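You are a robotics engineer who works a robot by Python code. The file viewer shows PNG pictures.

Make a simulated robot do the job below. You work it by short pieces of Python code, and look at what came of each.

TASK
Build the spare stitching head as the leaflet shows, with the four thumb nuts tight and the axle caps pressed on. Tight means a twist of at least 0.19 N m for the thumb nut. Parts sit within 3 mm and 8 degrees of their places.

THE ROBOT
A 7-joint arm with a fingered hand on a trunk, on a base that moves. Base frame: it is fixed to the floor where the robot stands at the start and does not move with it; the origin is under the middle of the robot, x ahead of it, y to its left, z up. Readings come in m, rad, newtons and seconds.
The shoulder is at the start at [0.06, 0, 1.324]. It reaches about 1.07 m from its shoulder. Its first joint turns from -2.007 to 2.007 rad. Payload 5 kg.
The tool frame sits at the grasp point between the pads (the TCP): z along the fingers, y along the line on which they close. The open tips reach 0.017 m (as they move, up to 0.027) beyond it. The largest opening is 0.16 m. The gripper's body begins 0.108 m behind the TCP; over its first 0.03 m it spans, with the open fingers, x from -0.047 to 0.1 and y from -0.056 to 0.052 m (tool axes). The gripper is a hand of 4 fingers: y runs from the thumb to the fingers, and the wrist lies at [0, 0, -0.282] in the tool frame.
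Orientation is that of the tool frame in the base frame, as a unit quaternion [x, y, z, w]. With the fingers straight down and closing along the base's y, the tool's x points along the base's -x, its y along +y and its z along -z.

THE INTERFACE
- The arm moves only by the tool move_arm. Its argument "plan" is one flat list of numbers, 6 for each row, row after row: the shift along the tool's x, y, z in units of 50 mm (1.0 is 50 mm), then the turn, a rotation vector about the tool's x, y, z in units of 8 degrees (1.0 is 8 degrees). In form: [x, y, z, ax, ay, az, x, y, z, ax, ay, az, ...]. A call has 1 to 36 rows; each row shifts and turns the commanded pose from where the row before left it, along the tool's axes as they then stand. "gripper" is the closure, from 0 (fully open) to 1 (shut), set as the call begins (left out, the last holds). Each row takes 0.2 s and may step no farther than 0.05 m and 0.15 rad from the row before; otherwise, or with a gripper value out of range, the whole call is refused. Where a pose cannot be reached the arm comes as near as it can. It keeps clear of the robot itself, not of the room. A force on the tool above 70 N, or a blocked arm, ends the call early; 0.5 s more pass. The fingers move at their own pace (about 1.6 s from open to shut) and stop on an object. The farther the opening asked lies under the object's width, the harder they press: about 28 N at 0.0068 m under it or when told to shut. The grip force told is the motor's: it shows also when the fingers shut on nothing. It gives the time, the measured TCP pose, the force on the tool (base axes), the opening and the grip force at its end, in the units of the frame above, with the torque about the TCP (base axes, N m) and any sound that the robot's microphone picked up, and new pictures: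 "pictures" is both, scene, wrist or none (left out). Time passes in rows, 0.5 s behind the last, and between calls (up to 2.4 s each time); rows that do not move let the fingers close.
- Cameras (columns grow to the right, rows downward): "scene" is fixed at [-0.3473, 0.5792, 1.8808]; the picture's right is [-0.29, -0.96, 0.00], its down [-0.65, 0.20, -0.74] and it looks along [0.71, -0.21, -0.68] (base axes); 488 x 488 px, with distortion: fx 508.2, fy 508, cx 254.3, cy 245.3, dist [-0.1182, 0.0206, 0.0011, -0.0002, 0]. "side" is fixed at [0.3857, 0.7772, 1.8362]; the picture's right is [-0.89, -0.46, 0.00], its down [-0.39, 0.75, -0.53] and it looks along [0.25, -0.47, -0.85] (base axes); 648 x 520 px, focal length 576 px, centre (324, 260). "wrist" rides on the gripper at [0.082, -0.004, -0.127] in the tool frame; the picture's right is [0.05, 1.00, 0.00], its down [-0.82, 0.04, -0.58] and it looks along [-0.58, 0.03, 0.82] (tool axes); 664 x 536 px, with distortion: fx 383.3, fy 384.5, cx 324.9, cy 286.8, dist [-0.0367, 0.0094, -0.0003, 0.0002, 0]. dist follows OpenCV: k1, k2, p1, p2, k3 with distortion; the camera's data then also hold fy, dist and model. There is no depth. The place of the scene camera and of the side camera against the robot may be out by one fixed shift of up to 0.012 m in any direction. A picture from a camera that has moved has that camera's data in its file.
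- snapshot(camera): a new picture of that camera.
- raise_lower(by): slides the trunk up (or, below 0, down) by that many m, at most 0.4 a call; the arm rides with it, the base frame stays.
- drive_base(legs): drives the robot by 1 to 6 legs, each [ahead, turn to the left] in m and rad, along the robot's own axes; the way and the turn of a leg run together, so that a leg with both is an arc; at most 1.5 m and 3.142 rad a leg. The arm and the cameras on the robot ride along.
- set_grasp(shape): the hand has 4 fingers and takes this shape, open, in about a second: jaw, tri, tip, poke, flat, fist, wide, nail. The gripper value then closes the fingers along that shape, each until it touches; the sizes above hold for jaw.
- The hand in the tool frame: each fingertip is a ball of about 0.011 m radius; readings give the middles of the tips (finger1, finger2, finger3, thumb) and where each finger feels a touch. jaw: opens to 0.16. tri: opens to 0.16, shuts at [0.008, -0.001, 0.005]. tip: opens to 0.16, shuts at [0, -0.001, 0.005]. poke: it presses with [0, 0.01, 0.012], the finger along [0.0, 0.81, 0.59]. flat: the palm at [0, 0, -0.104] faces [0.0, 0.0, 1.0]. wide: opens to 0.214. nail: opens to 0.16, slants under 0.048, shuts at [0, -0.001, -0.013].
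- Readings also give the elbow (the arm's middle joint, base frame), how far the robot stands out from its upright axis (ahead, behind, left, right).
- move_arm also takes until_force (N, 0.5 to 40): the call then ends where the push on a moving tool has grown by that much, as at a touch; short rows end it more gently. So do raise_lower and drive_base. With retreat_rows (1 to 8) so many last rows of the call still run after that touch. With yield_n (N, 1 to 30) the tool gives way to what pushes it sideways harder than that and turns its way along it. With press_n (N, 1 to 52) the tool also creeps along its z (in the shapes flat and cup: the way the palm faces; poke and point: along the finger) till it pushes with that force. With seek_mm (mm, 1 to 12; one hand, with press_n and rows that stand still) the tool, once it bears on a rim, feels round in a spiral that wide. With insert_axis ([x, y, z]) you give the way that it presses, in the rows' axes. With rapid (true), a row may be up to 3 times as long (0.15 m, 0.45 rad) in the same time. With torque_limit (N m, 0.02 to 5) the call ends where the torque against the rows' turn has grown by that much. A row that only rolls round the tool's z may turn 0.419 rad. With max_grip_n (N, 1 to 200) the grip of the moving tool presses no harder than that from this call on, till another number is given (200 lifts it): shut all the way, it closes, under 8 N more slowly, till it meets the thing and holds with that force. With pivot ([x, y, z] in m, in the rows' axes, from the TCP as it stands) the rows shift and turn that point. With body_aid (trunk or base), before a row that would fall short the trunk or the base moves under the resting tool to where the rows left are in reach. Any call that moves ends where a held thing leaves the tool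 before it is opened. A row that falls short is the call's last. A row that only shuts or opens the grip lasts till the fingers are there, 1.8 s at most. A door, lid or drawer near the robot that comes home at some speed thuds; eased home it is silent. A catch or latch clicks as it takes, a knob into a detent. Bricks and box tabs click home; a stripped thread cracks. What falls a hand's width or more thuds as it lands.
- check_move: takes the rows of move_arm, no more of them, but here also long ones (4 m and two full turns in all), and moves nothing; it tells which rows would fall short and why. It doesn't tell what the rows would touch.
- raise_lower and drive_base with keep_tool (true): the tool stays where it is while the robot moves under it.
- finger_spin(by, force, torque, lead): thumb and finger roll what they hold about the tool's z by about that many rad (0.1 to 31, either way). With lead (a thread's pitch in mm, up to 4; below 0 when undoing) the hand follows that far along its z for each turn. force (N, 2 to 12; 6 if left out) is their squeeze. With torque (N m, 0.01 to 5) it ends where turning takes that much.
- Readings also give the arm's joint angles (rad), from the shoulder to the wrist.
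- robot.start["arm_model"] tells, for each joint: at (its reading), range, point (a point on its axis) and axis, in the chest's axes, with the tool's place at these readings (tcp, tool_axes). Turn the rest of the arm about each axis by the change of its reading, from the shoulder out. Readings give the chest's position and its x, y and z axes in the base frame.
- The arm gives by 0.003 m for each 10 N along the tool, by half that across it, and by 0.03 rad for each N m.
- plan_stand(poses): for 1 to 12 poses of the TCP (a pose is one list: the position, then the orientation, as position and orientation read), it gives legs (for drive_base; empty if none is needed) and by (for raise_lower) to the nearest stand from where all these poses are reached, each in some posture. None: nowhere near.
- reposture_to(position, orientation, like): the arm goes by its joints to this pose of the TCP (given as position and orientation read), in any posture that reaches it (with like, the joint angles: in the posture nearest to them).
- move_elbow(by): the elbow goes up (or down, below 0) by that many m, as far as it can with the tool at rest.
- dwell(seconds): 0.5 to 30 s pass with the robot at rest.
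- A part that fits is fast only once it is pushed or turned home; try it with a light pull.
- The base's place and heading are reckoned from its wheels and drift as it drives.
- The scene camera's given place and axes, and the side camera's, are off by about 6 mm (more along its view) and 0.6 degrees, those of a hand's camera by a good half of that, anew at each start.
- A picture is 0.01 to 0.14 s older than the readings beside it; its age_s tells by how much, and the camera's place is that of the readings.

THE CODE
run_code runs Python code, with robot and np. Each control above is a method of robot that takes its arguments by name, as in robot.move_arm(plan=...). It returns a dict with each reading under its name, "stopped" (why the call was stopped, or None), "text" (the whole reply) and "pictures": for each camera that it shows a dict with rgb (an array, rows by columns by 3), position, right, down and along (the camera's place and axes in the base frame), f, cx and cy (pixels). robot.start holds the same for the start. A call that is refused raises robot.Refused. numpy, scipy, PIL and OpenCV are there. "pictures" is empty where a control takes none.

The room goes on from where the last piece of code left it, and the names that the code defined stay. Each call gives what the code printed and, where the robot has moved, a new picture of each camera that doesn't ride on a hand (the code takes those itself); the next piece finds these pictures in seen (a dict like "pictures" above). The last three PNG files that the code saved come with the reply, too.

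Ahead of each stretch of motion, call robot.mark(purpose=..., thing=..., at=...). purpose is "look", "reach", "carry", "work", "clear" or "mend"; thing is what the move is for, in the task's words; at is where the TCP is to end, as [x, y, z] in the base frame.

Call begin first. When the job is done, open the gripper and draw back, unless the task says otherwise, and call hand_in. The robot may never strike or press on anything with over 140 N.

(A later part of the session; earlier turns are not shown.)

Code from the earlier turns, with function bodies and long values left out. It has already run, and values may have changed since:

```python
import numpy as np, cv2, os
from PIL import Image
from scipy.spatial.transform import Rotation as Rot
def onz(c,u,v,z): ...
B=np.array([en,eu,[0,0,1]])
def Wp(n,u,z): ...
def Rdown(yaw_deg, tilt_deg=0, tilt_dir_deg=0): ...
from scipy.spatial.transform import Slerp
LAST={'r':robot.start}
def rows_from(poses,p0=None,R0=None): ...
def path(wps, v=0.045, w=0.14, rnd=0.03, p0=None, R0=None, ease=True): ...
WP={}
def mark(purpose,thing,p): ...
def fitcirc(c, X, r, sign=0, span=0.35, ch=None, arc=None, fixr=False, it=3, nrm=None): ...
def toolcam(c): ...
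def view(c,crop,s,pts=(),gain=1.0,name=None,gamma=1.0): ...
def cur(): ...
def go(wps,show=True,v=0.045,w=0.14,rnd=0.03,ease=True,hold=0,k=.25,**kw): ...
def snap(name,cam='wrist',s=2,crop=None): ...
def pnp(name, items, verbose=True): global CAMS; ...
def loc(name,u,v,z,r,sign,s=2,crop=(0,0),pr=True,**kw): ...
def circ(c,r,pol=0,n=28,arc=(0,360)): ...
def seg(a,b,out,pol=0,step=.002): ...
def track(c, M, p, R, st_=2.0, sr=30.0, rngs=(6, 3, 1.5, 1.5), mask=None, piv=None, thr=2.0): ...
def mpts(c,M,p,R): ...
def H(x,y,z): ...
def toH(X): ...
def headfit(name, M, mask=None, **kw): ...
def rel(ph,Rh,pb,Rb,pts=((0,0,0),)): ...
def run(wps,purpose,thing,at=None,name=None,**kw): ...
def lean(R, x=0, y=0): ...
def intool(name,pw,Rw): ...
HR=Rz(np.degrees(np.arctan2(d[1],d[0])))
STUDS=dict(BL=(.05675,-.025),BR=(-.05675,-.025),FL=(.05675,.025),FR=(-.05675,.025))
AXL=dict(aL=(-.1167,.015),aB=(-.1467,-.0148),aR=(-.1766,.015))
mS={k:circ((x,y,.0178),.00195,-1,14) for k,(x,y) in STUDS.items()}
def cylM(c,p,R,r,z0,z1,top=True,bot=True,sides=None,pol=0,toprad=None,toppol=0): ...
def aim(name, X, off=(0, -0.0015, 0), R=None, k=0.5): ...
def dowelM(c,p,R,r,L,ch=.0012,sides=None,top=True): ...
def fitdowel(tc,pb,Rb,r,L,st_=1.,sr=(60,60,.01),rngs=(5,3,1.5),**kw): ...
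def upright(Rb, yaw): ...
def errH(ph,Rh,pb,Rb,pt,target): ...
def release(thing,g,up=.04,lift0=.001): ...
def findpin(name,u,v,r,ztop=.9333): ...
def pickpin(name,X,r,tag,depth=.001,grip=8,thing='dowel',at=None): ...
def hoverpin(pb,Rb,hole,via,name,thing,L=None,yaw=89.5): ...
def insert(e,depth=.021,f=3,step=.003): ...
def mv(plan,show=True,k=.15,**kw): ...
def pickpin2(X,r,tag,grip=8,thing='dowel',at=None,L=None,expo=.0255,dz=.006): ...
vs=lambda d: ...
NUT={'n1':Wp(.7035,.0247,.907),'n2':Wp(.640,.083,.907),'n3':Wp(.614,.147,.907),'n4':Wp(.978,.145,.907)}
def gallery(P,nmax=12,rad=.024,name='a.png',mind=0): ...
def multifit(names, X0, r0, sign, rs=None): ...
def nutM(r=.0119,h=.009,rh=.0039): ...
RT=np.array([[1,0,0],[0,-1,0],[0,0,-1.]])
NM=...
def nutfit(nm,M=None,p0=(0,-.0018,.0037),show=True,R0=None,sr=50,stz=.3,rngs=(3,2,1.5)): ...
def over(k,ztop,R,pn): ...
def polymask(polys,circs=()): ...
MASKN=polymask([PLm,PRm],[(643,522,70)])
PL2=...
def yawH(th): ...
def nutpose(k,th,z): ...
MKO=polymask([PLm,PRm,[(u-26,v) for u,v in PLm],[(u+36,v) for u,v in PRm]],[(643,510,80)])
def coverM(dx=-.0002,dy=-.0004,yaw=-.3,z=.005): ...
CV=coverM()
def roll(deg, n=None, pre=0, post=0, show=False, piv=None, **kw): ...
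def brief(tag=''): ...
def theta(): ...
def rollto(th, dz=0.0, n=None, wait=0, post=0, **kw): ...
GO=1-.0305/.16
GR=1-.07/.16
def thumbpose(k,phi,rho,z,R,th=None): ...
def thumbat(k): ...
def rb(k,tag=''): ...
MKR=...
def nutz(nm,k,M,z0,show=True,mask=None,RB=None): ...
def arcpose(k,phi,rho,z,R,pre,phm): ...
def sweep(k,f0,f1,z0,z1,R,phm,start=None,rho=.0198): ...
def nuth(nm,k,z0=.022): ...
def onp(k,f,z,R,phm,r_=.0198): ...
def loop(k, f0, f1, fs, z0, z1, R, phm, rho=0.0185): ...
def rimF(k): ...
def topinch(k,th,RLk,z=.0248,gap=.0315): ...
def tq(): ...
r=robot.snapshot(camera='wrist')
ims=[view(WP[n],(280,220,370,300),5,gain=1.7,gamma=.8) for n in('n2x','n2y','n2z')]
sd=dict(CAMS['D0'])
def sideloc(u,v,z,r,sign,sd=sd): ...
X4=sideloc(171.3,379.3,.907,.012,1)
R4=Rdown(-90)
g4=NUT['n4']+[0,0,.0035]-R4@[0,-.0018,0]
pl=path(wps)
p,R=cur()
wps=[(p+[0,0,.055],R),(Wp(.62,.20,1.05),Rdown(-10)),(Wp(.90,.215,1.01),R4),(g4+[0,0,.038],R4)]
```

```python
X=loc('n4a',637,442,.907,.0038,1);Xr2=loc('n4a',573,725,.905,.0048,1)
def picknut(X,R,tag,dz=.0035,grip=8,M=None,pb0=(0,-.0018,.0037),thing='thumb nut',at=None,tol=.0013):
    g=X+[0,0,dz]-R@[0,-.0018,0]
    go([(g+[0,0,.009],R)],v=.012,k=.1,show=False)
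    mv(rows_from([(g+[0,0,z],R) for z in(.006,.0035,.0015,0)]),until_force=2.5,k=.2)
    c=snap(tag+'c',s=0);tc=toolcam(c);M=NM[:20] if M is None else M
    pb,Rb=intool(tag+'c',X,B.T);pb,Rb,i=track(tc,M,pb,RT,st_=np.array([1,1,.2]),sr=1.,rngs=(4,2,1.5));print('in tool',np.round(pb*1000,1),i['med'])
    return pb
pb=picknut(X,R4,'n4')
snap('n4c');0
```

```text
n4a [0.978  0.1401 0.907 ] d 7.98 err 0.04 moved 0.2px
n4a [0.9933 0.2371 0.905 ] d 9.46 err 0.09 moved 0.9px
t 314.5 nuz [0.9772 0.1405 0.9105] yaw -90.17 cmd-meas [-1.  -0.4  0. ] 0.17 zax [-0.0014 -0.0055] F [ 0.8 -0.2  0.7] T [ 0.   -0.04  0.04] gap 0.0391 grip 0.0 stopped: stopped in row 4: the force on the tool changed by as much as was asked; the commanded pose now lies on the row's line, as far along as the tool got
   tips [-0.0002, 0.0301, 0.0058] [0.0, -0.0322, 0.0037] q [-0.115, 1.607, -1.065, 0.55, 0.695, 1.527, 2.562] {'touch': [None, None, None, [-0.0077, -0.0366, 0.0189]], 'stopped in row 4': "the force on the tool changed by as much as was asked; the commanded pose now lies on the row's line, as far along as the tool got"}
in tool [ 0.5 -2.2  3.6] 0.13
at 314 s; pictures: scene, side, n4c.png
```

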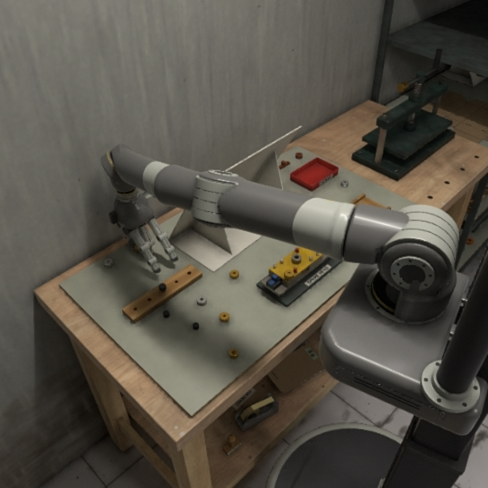

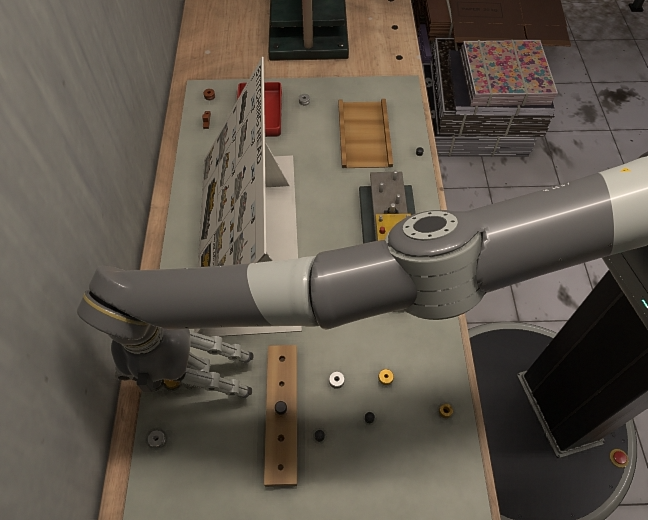

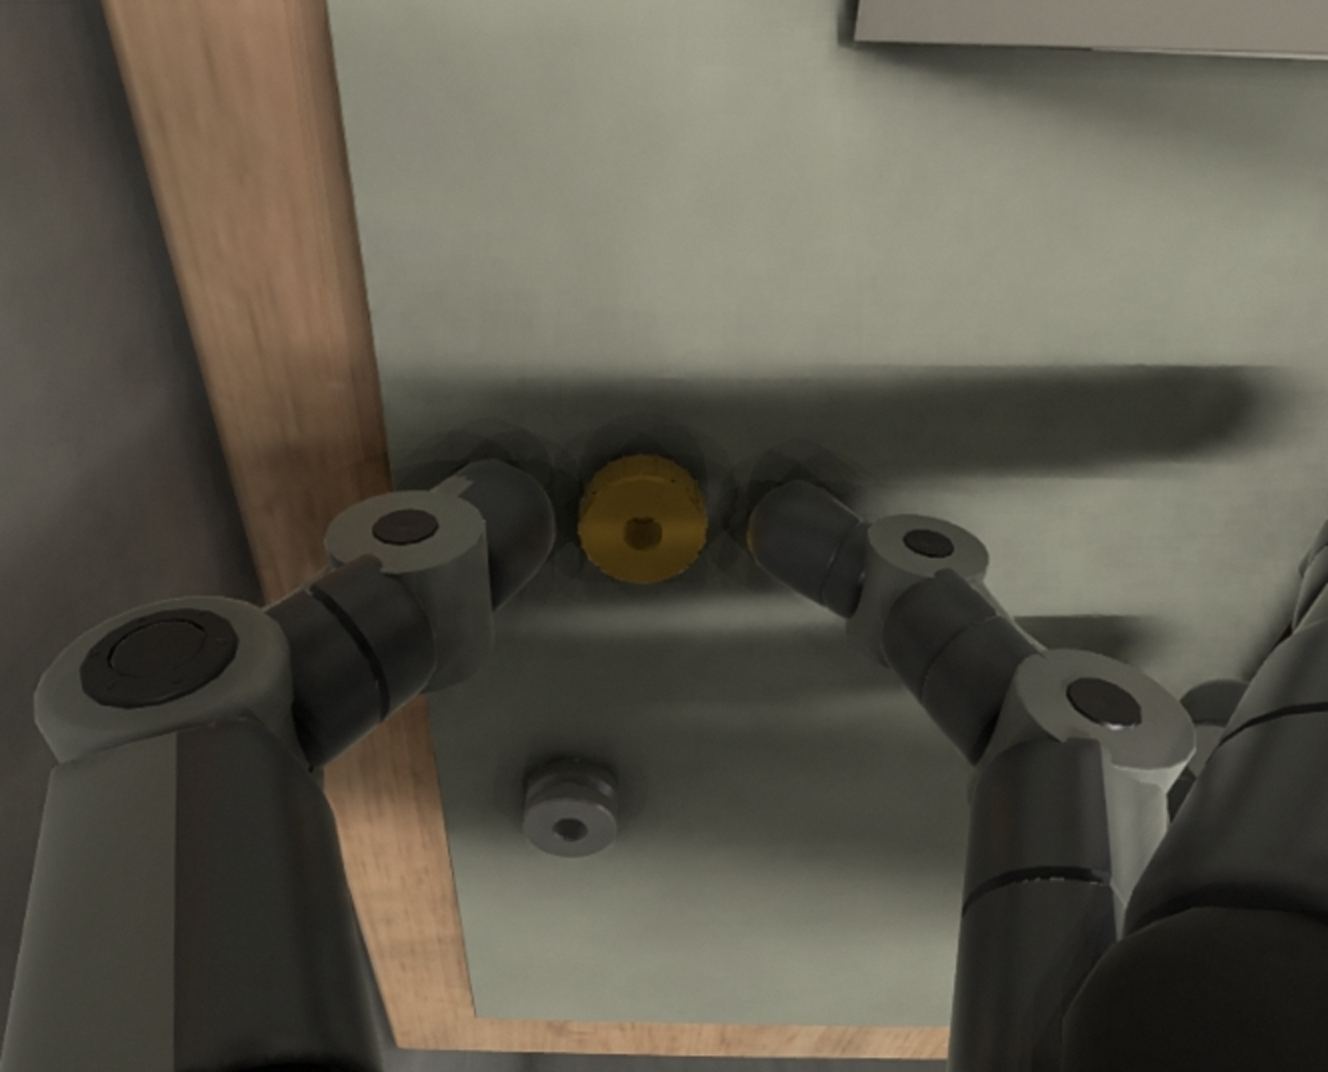

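```python
mark('carry','thumb nut',H(*STUDS['BR'],.027))
mv([0]*6,gripper=1,max_grip_n=8,k=0)
p,R=cur()
RB_=Rdown(yawH(82));pn=np.array([0,-.002,.0037]);g=over('BR',.0178+.015+.004,RB_,pn)
go([(p+[0,0,.008],R),(p+[0,0,.03],R)],v=.015,ease=False,k=0,show=False)
snap('n4d',s=0);pb,Rb,a=nutfit('n4d');Image.fromarray(a).save('a.png')
assert LAST['r']['finger_gap']>.017
pn=np.array([pb[0],pb[1],.0037]);g=over('BR',.0178+.015+.004,RB_,pn)
run([(Wp(.90,.215,1.01),R),(Wp(.63,.20,1.04),R),(g+[0,0,.03],RB_),(g+[0,0,.006],RB_)],'carry','thumb nut',at=g-[0,0,.013],k=.1)
go([(g,RB_)],v=.004,ease=False,k=.1);snap('n4e');0
```

```text
t 316.2 nuz [0.9774 0.1405 0.9104] yaw -90.17 cmd-meas [-1.1 -0.4  0.1] 0.15 zax [-0.0014 -0.0055] F [ 1.5 -0.5  1.4] T [ 0.03 -0.07  0.03] gap 0.0219 grip 7.9 stopped: None
   tips [0.0001, 0.0187, 0.0055] [-0.0005, -0.0243, 0.0036] q [-0.115, 1.607, -1.065, 0.55, 0.695, 1.525, 2.562] {'mean force': [0.49, 0.36, 0.95], 'touch': [None, [-0.0008, 0.0109, 0.0057], None, [0.0007, -0.015, 0.0062]]}
n4d [ 0.5  -1.18  3.62] {'n': 76, 'med': 0.48, 'd': array([  0.5,   0.6,  -0.1, -12.3, -23.1,   0. ]), 'sd': array([ 0.21,  0.16,  0.29, 35.71, 22.  ,  0.01])}
t 321.3 nuz [ 0.6049 -0.1413  0.9981] yaw -98.15 cmd-meas [-2.4  1.8  1.8] -0.37 zax [-0.0054 -0.0071] F [ 0.6 -0.3  0.8] T [-0.01 -0.03  0.  ] gap 0.0209 grip 7.8 stopped: None
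   tips [0.0001, 0.0187, 0.0055] [0.0, -0.0232, 0.0045] q [-0.199, 0.986, -1.084, 2.171, 0.977, 1.028, 1.55] {'touch': [None, [0.0002, 0.0106, 0.0061], None, [0.0007, -0.0135, 0.0043]]}
t 322.0 nuz [ 0.6046 -0.1401  0.9948] yaw -98.15 cmd-meas [-2.2  0.6 -0.9] -0.37 zax [-0.0054 -0.0071] F [-0.1  0.3 -0.5] T [-0.02  0.01  0.01] gap 0.0209 grip 7.9 stopped: None
   tips [0.0001, 0.0187, 0.0055] [0.0, -0.0232, 0.0045] q [-0.197, 0.993, -1.073, 2.173, 0.995, 1.019, 1.543] {'touch': [None, [0.0005, 0.011, 0.0054], None, [0.0005, -0.0125, 0.0042]]}
at 322 s; pictures: scene, side, a.png, n4e.png
```

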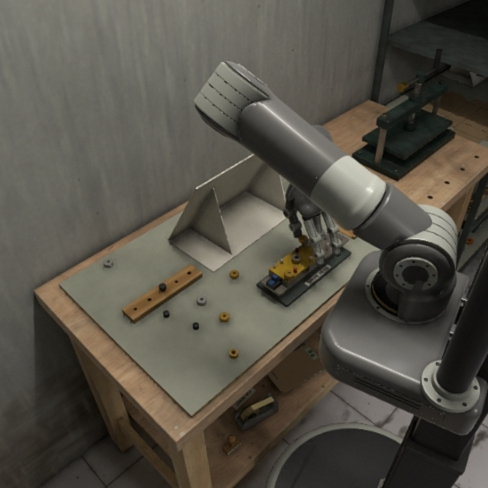

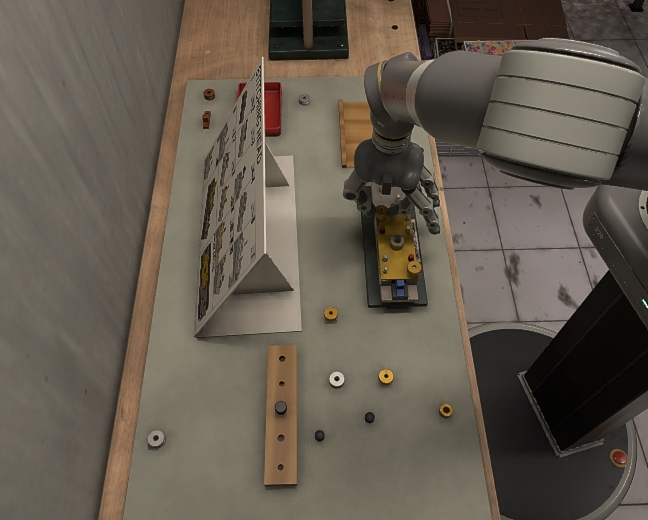

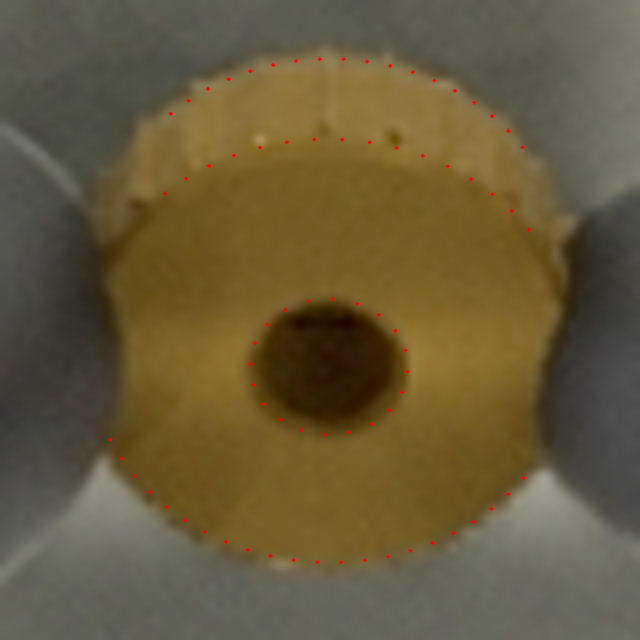

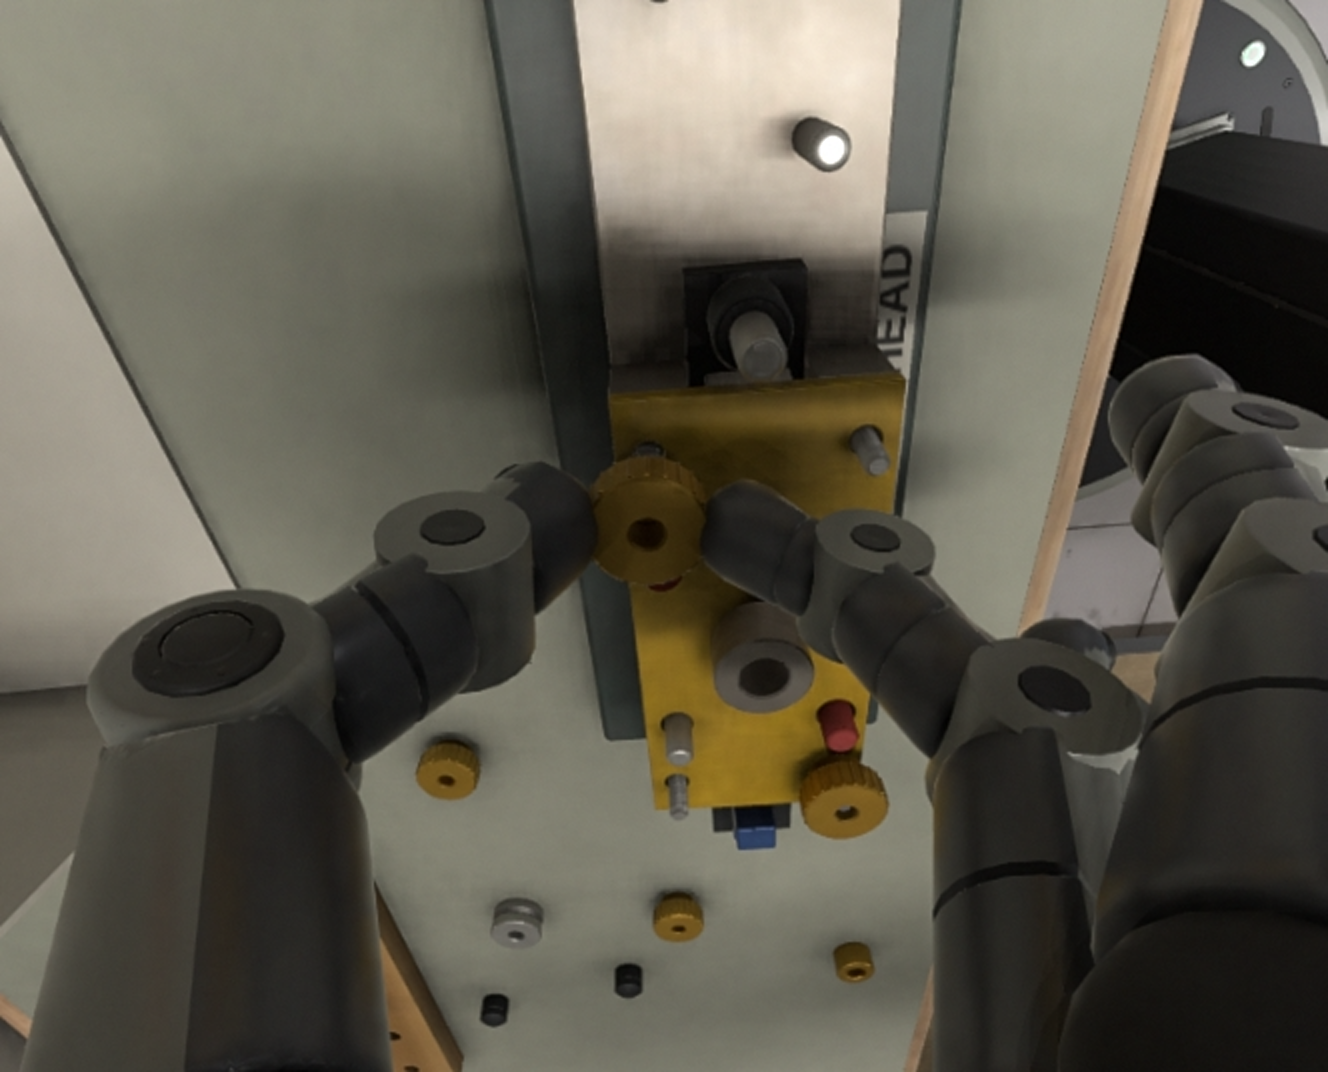

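```python
nm='n4e';c=WP[nm]
CVm=CV[~((CV[:,0]>.04)&(CV[:,1]>.008))]
AXF={k:circ((a[0],a[1],.0024),.0022,0,12) for k,a in AXL.items()}
M=np.vstack([PL2[PL2[:,0]<0],seg((-.10,.0325,-.019),(-.074,.0325,-.019),(0,1,0)),seg((-.10,-.0325,-.019),(-.074,-.0325,-.019),(0,-1,0)),mS['BL'],mS['FR'],AXF['aL'],CVm])
tc,ph,Rh=headfit(nm,M,MASKN,rngs=(4,2,1.5),st_=1.5,sr=np.array([4,4,4.]))
pb,Rb,b=nutfit(nm)
print('err',np.round(errH(ph,Rh,pb,RT,(0,0,-.015),(*STUDS['BR'],.0178))*1000,2))
view(c,(250,50,480,440),3,[(mpts(tc,M,ph,Rh),(255,0,0)),(mpts(tc,circ((*STUDS['BR'],.005),.003),ph,Rh),(0,255,0))],gamma=.75,name='a.png');0
```

```text
head {'n': 245, 'med': 0.43, 'd': array([ 0.5, -1. , -0.3, -0.4, -3.1, -0.5]), 'sd': array([0.16, 0.18, 0.31, 3.5 , 2.17, 1.04])} tool [ 0.6029 -0.1383  0.9939] yaw -98.21 cmd-true [-0.2 -1.2  0.1] -0.27
n4e [ 0.33 -1.35  3.63] {'n': 73, 'med': 0.41, 'd': array([  0.3,   0.5,  -0.1,   4. , -28.2,   0. ]), 'sd': array([ 0.23,  0.15,  0.29, 33.36, 24.52,  0.01])}
err [-1.1   0.52 -4.06]
at 322 s; pictures: a.png
```

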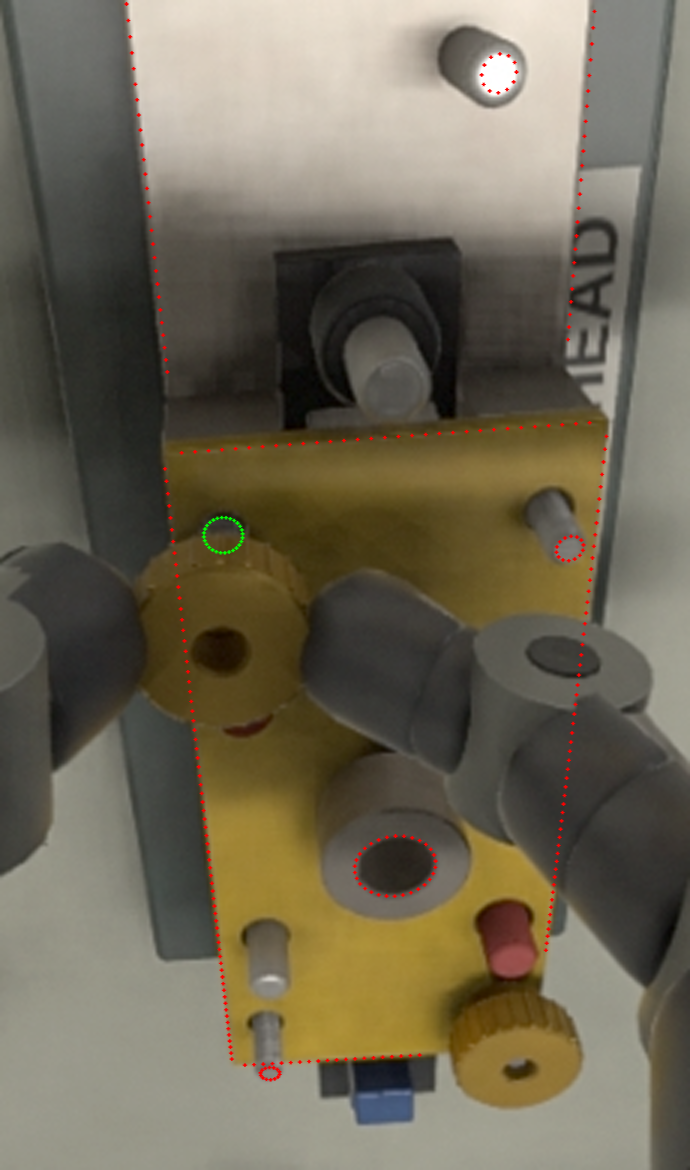

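```python
PL3=np.vstack([PL2[PL2[:,0]<0],seg((-.10,.0325,-.019),(-.074,.0325,-.019),(0,1,0)),seg((-.10,-.0325,-.019),(-.074,-.0325,-.019),(0,-1,0))])
M=np.vstack([PL3,mS['BL'],mS['BL'],mS['FR'],mS['FR'],AXF['aL'],AXF['aL']])
tc,ph,Rh=headfit(nm,M,MASKN,rngs=(3,2,1.5),st_=1.5,sr=np.array([4,4,4.]))
print('err',np.round(errH(ph,Rh,pb,RT,(0,0,-.015),(*STUDS['BR'],.0178))*1000,2))
C0=coverM(0,0,0,0);C0m=C0[~((C0[:,0]>.04)&(C0[:,1]>.008))]
pc,Rc,i=track(tc,C0m,ph+Rh@[0,0,.005],Rh,st_=np.array([.5,.5,.3]),sr=np.array([1,1,10.]),mask=MASKN,rngs=(2,1.5));print(i);rel(ph,Rh,pc,Rc)
view(c,(250,50,480,440),3,[(mpts(tc,M,ph,Rh),(255,0,0)),(mpts(tc,C0,pc,Rc),(0,0,255)),(mpts(tc,circ((*STUDS['BR'],.005),.003),ph,Rh),(0,255,0))],gamma=.75,name='a.png');0
```

```text
head {'n': 133, 'med': 0.42, 'd': array([ 0.2, -1.1,  0. ,  0.7, -4.5,  0.9]), 'sd': array([0.21, 0.2 , 0.35, 3.34, 3.  , 2.19])} tool [ 0.6028 -0.1387  0.9942] yaw -98.13 cmd-true [-0.2 -0.8 -0.2] -0.36
err [-0.7   0.42 -4.36]
{'n': 144, 'med': 0.29, 'd': array([ 0.5, -0.2, -0.1, -0.1, -0.1,  5.5]), 'sd': array([0.17, 0.09, 0.22, 1.  , 0.95, 2.21])}
in head: rot [-0.   -0.   -0.32] [array([-0.55, -0.14,  5.07])]
at 322 s; pictures: a.png
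```

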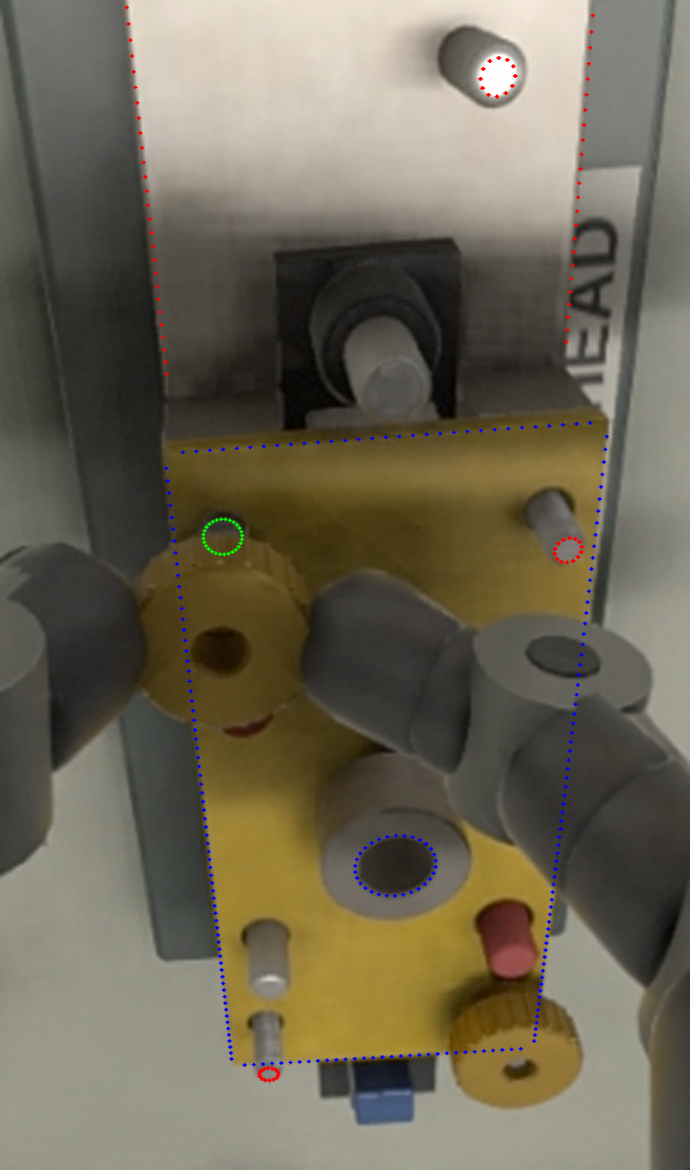

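```python
def setnut(e,tag,k,M):
    p,R=cur();p1=p+HR@[e[0],e[1],0]
    mv(rows_from([(p1-[0,0,z],R) for z in(.0015,.003,.0045,.006,.008,.0105,.0125,.014,.0155,.017)]),until_force=3.5,k=.3)
    snap(tag,s=0);tc,ph,Rh=headfit(tag,M,MASKN,rngs=(3,2,1.5),st_=1.5,sr=np.array([4,4,4.]));pb,Rb,a=nutfit(tag);rel(ph,Rh,pb,Rb);nuth(tag,k,.024)
    return a
CV=coverM(-.0004,-.0003,-.3);CVm=CV[~((CV[:,0]>.04)&(CV[:,1]>.008))]
MBR=np.vstack([PL3,mS['BL'],mS['FR'],AXF['aL'],CVm])
a=setnut((-.0003,.0002),'n4f','BR',MBR);snap('n4f2');0
```

```text
t 324.7 nuz [ 0.6046 -0.1408  0.9805] yaw -98.15 cmd-meas [-2.1  0.9  0. ] -0.34 zax [0. 0.] F [ 1.3 -0.6  0.2] T [0.02 0.03 0.  ] gap 0.021 grip 7.5 stopped: stopped in row 10: the force on the tool changed by as much as was asked; the commanded pose now lies on the row's line, as far along as the tool got
   tips [0.0001, 0.0187, 0.0055] [0.0, -0.0232, 0.0045] q [-0.173, 1.011, -1.042, 2.171, 1.038, 1.004, 1.517] {'touch': [None, [0.0003, 0.0113, 0.006], None, [0.0008, -0.0134, 0.0045]], 'stopped in row 10': "the force on the tool changed by as much as was asked; the commanded pose now lies on the row's line, as far along as the tool got"}
head {'n': 233, 'med': 0.32, 'd': array([ 0.8, -1.1, -0.1, -0.6, -3.4,  0.4]), 'sd': array([0.16, 0.14, 0.29, 3.52, 2.02, 1.01])} tool [ 0.6025 -0.1388  0.9803] yaw -98.17 cmd-true [ 0.1 -1.1  0.2] -0.28
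n4f [ 0.2  -1.34  3.63] {'n': 72, 'med': 0.52, 'd': array([  0.2,   0.5,  -0.1, -16.5, -38.1,   0. ]), 'sd': array([ 0.22,  0.16,  0.29, 35.96, 25.79,  0.01])}
in head: rot [ -3.19  -1.18 172.32] [array([-55.78, -25.29,  23.35])]
n4f top 24.96 lateral -0.26 d 7.97 err 0.05
at 325 s; pictures: scene, side, n4f2.png
```

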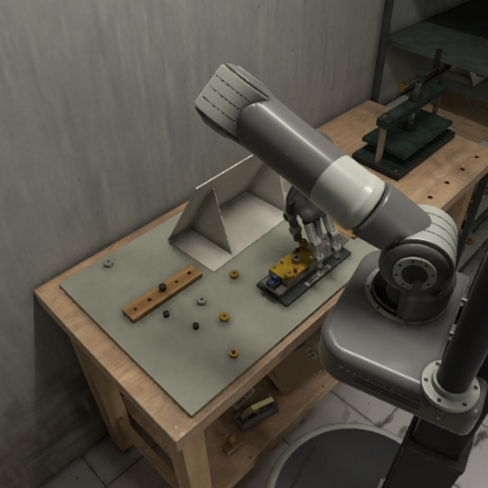

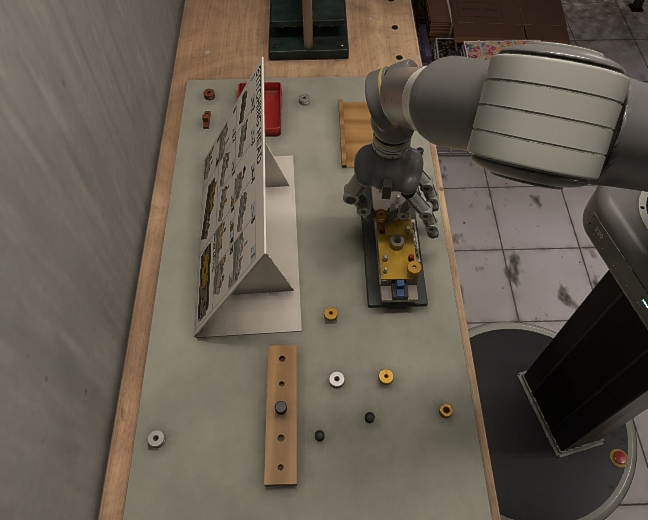

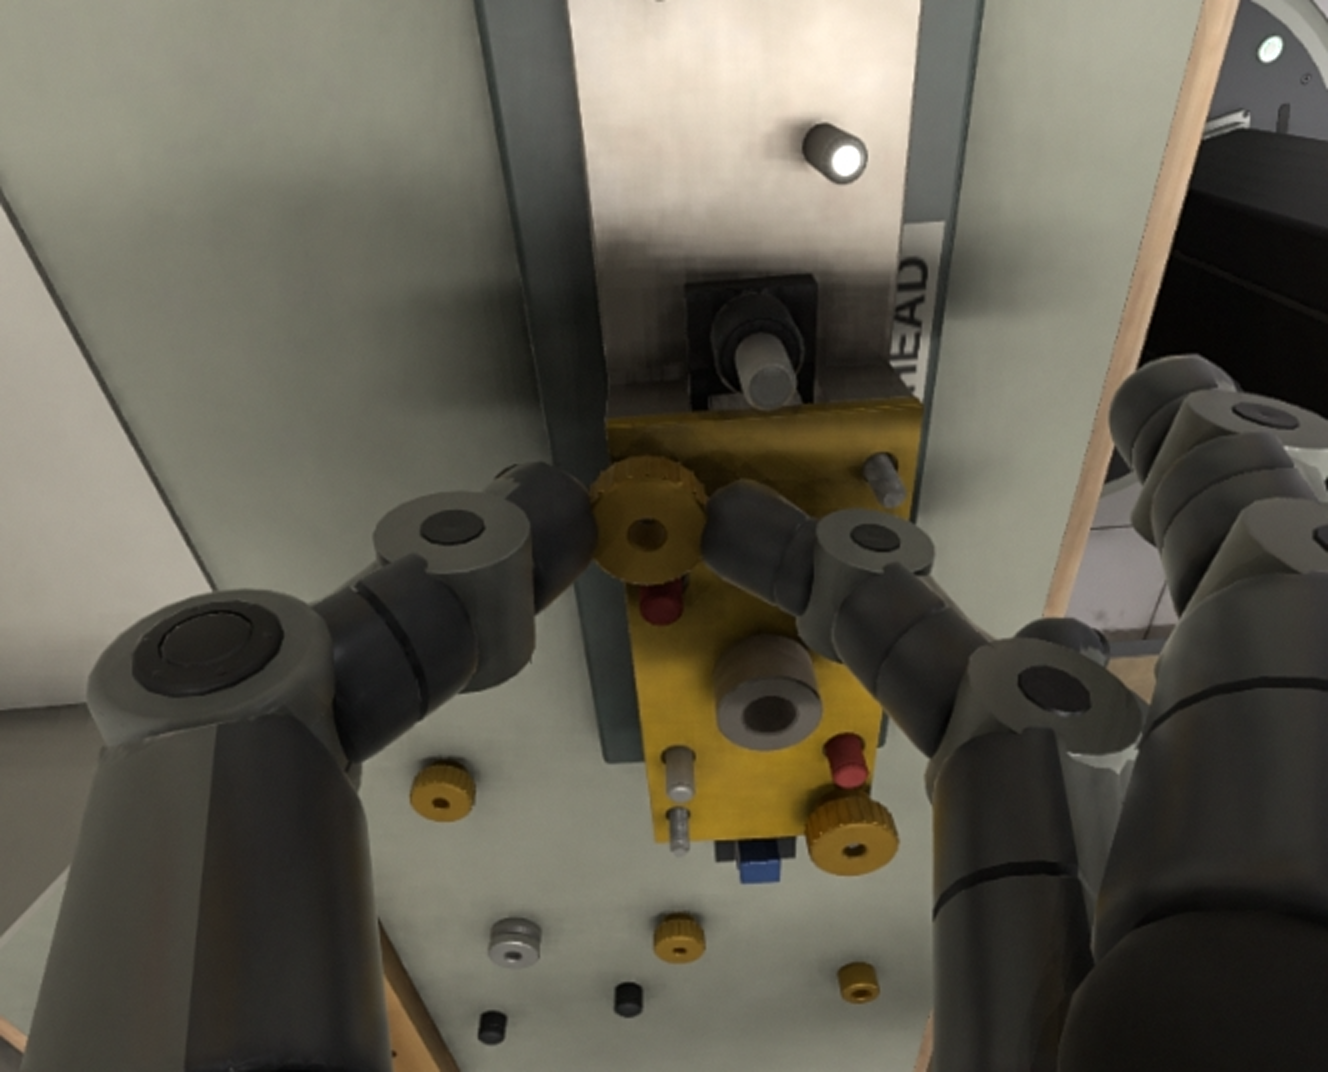

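```python
k='BR';p,R=cur();mark('work','thumb nut',p-[0,0,.003])
PIV=np.array([.0002,-.0014,0])
rollto(60,n=2,torque_limit=.15);brief('start')
def toroll(k,th,f0,z):
    RLk=lean(Rdown(yawH(th)),y=14);p,R=cur();T0=np.array([0,-.028,.004]);c0=p+R@T0
    S=Slerp([0,1],Rot.from_matrix([R,RLk]));n=max(3,int(np.ceil(Rot.from_matrix(R.T@RLk).magnitude()/.13)))
    P=[(p+[0,0,1e-4],R),(p+[0,0,2e-4],R)]+[(c0-S(t).as_matrix()@T0,S(t).as_matrix()) for t in np.arange(1,n+1)/n]
    mv(rows_from(P),gripper=1-.032/.16,k=0,show=False);rb(k,'lean')
    p,R=cur();phm=th-180;f=phm+((f0-phm+180)%360-180)
    P=[(p+[0,0,.001],R),(p+[0,0,.002],R),(p+[0,0,.003],R),thumbpose(k,phm+(f-phm)*.3,.039,z,R),thumbpose(k,phm+(f-phm)*.65,.033,z,R),thumbpose(k,f,.0295,z,R)]
    return RLk,P
RL,P=toroll(k,60,-60,.0215)
P+=[onp(k,-62,.0215,RL,-120,.0197)]+[onp(k,f,.0215,RL,-120,.0185) for f in(-78,-94,-110)]
print(robot.check_move(plan=rows_from(P+loop(k,-60,-180,-110,.0215,.0185,RL,-120)))['text'][:200])
mv(rows_from(P)+[0]*12,gripper=GR,k=0,show=False);rb(k)
snap('n4g');headfit('n4g',MBR,MKR|MKO,rngs=(4,2,1.5),st_=2,sr=np.array([4,4,4.]));nuth('n4g',k,.024)
```

```text
start t 325.7 [-57.9 -27.2  27.1] th 59.9 F [-0.7 -0.6 -0.1] Tz 0.04 gap 0.0209 g 7.6 ['-', (-1, 12, 6), '-', (2, -12, 3)]  
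lean t 327.8 phi -115 rho 26.2 z 23.9 Fr 0.4 Ft 0.4 Fz -0.9 [-0.0006, -0.028, 0.0039] [] 
every row is in reach
fingertips at the last pose, as now bent (base frame): [[0.446, 0.151, 1.033], [0.537, 0.18, 0.989], [0.448, 0.211, 1.033], [0.59, 0.179, 0.978]]
 t 330.6 phi -105 rho 21.8 z 22.8 Fr 8.1 Ft 1.9 Fz 1.0 [-0.0005, -0.0505, 0.0041] ['-', '-', '-', (4, -42, 7)] 
head {'n': 216, 'med': 0.27, 'd': array([ 1.1, -0.1, -1.3,  0.1, -0.6, -3. ]), 'sd': array([0.15, 0.15, 0.28, 3.01, 2.52, 1.15])} tool [ 0.5831 -0.1204  0.9906] yaw -120.32 cmd-true [-4.  -1.5 -0.1] -0.20
n4g top 24.77 lateral -0.10 d 7.84 err 0.07
at 331 s; pictures: scene, side, n4g.png
```

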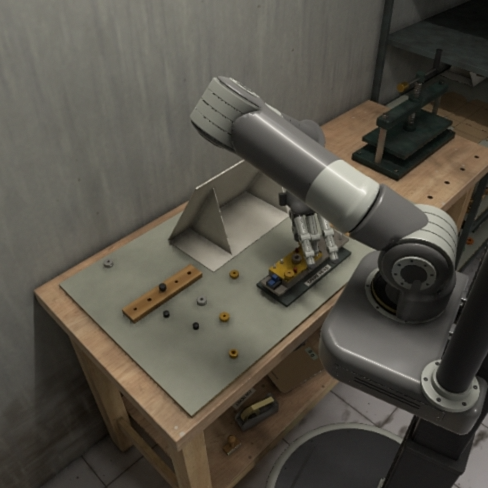

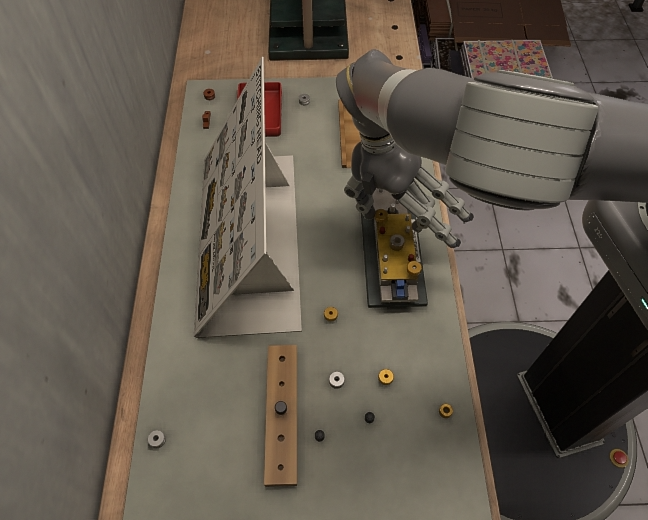

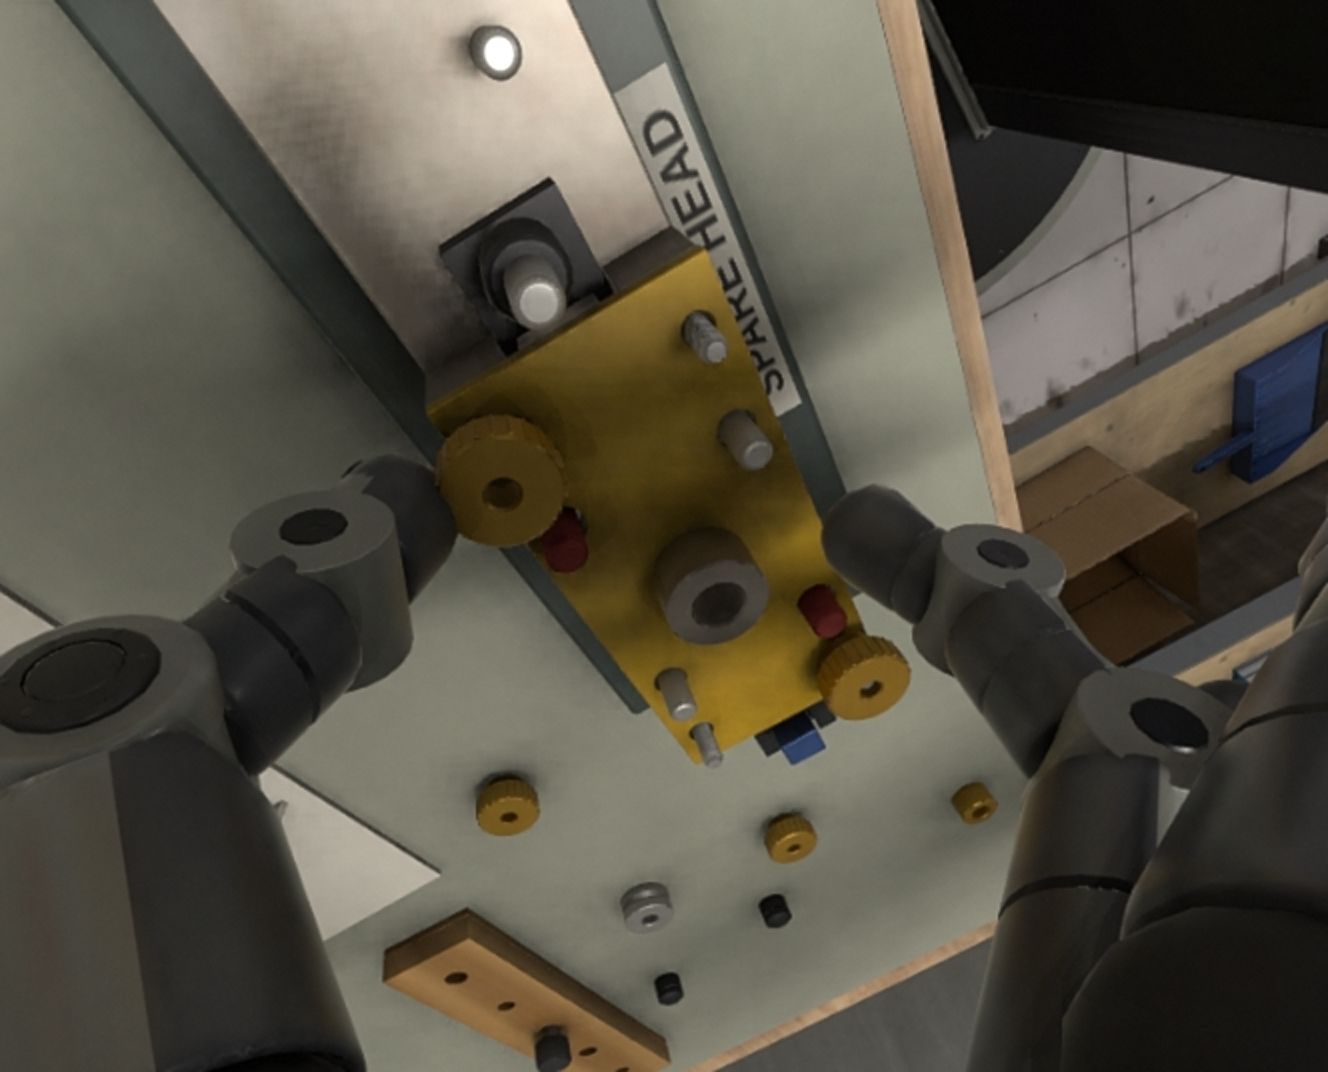

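```python
def rolldown(k,f0,f1,fs,phm,RLk,M,z,groups,zmin=.0188,rho=.0185,h0=.024):
    for n in groups:
        P=[]
        for j in range(n):
            z1=max(z-.0004,zmin);P+=loop(k,f0,f1,fs,z,z1,RLk,phm,rho);z=z1
        mv(rows_from(P)+[0]*12,k=0,show=False);rb(k)
        snap('roll',s=0)
        import io,contextlib
        with contextlib.redirect_stdout(io.StringIO()): headfit('roll',M,MKR|MKO,rngs=(5,2.5,1.5),st_=2.5,sr=np.array([4,4,4.]))
        h0=nuth('roll',k,h0-.0004*n)
        if rimF(k)[1]>4.0 or LAST['r']['stopped']: print('snug');break
    return z,h0
z,h=rolldown('BR',-60,-180,-110,-120,RL,MBR,.0215,[2,2,2],h0=.0247)
snap('n4h');0
```

```text
t 337.1 phi -112 rho 23.2 z 20.1 Fr 7.1 Ft 2.6 Fz 0.1 [0.0007, -0.0517, 0.0045] ['-', '-', '-', (2, -42, 6)] 
roll top 24.55 lateral -0.27 d 7.87 err 0.05
 t 343.6 phi -100 rho 22.9 z 22.5 Fr 8.0 Ft 2.6 Fz -0.2 [-0.0001, -0.0504, 0.0042] ['-', '-', '-', (3, -42, 6)] 
roll top 23.78 lateral -0.19 d 7.76 err 0.07
 t 350.1 phi -102 rho 22.7 z 19.8 Fr 6.9 Ft 1.7 Fz -1.4 [-0.0001, -0.0504, 0.0042] ['-', '-', '-', (4, -42, 7)] 
roll top 22.29 lateral -0.06 d 7.80 err 0.04
at 350 s; pictures: scene, side, n4h.png
```

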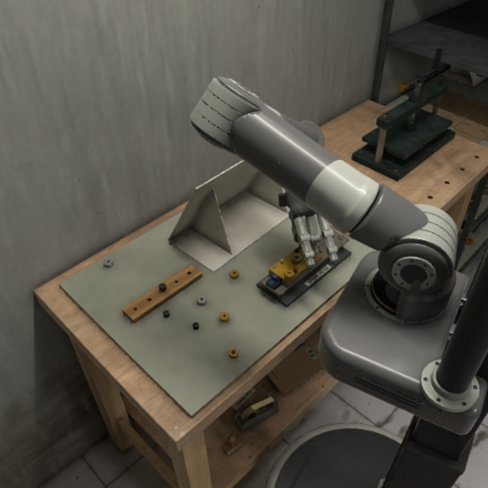

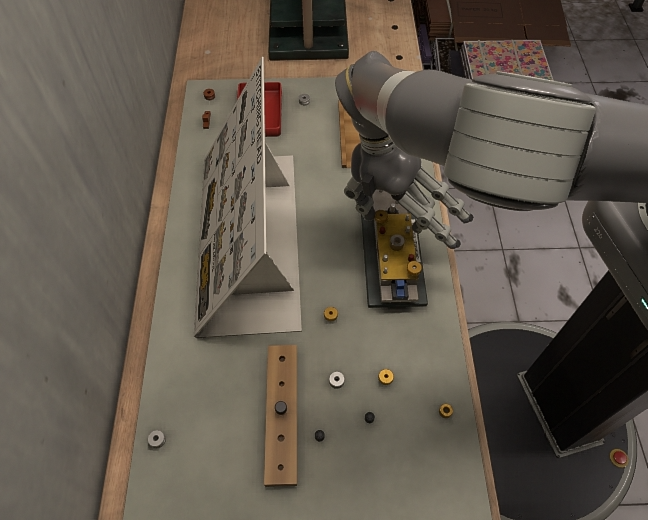

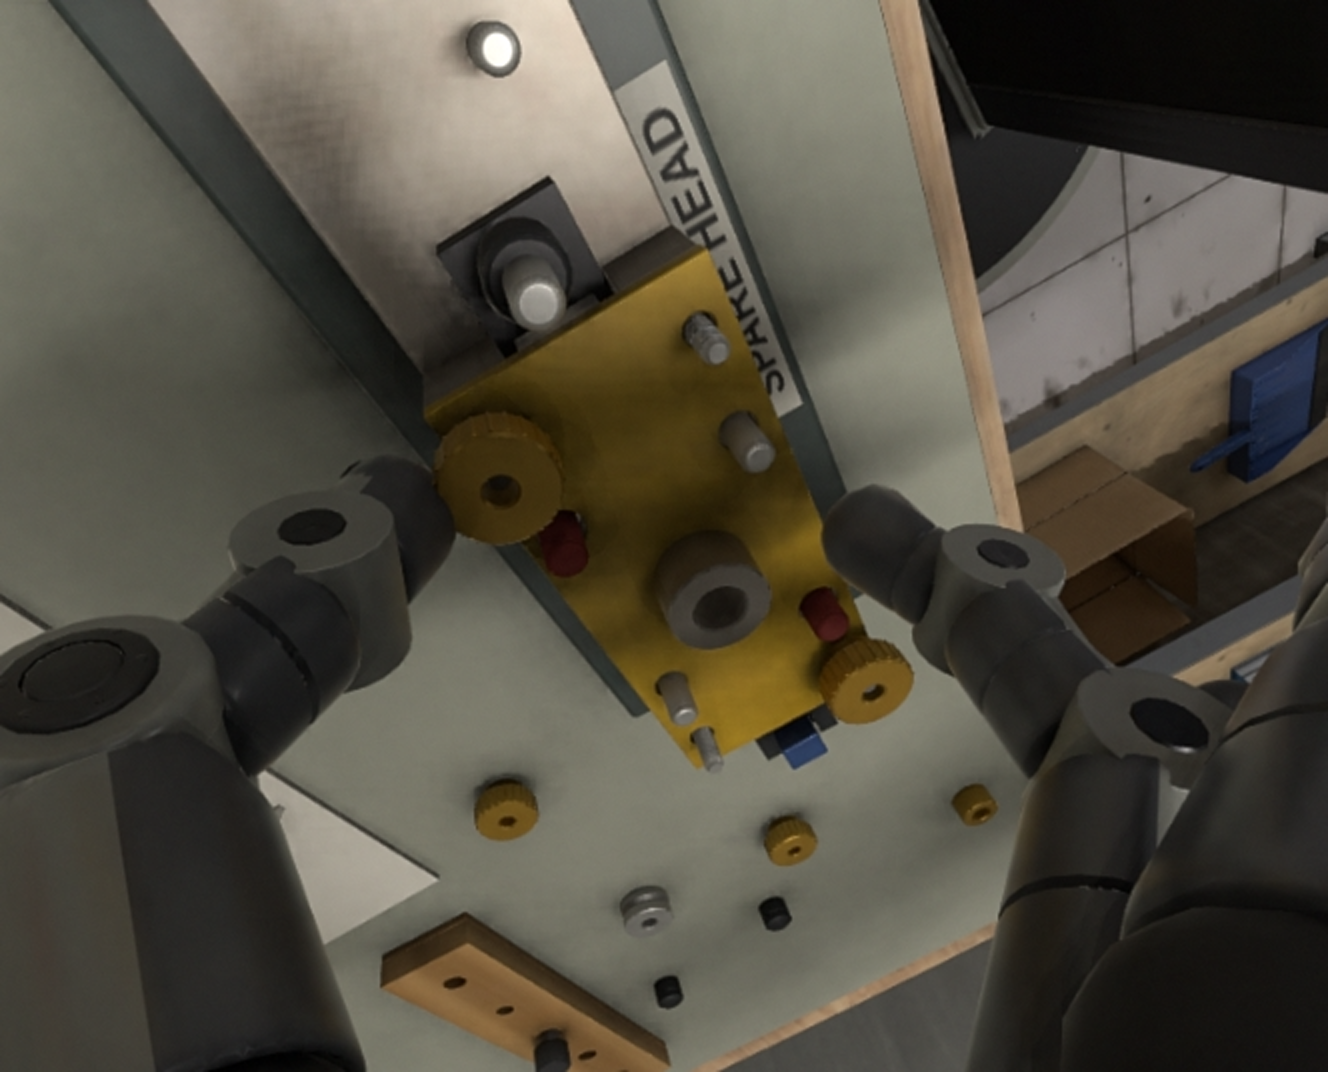

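```python
z,h=rolldown('BR',-60,-180,-110,-120,RL,MBR,z,[1,1,1,1,1],h0=h)
snap('n4i',s=0);0
```

```text
t 353.8 phi -105 rho 23.4 z 18.9 Fr 7.8 Ft 2.1 Fz 1.2 [-0.0001, -0.0504, 0.0042] ['-', '-', '-', (3, -42, 7)] 
roll top 21.98 lateral -0.14 d 7.77 err 0.05
 t 357.5 phi -101 rho 23.2 z 19.7 Fr 6.8 Ft 2.1 Fz 0.2 [-0.0001, -0.0504, 0.0042] ['-', '-', '-', (2, -41, 7)] 
roll top 21.65 lateral -0.18 d 7.81 err 0.05
 t 361.2 phi -102 rho 22.6 z 20.1 Fr 8.0 Ft 1.9 Fz 0.2 [-0.0001, -0.0504, 0.0042] ['-', '-', '-', (2, -40, 8)] 
roll top 21.96 lateral -0.29 d 7.85 err 0.04
 t 364.9 phi -103 rho 22.8 z 19.1 Fr 6.4 Ft 2.9 Fz -0.2 [-0.0001, -0.0504, 0.0042] ['-', '-', '-', (2, -41, 7)] 
roll top 20.98 lateral -0.15 d 7.81 err 0.05
 t 368.6 phi -102 rho 22.1 z 17.5 Fr 6.2 Ft 4.0 Fz -0.5 [-0.0001, -0.0504, 0.0042] ['-', '-', '-', (4, -42, 6)] 
roll top 20.75 lateral -0.11 d 7.89 err 0.03
at 369 s; pictures: scene, side
```

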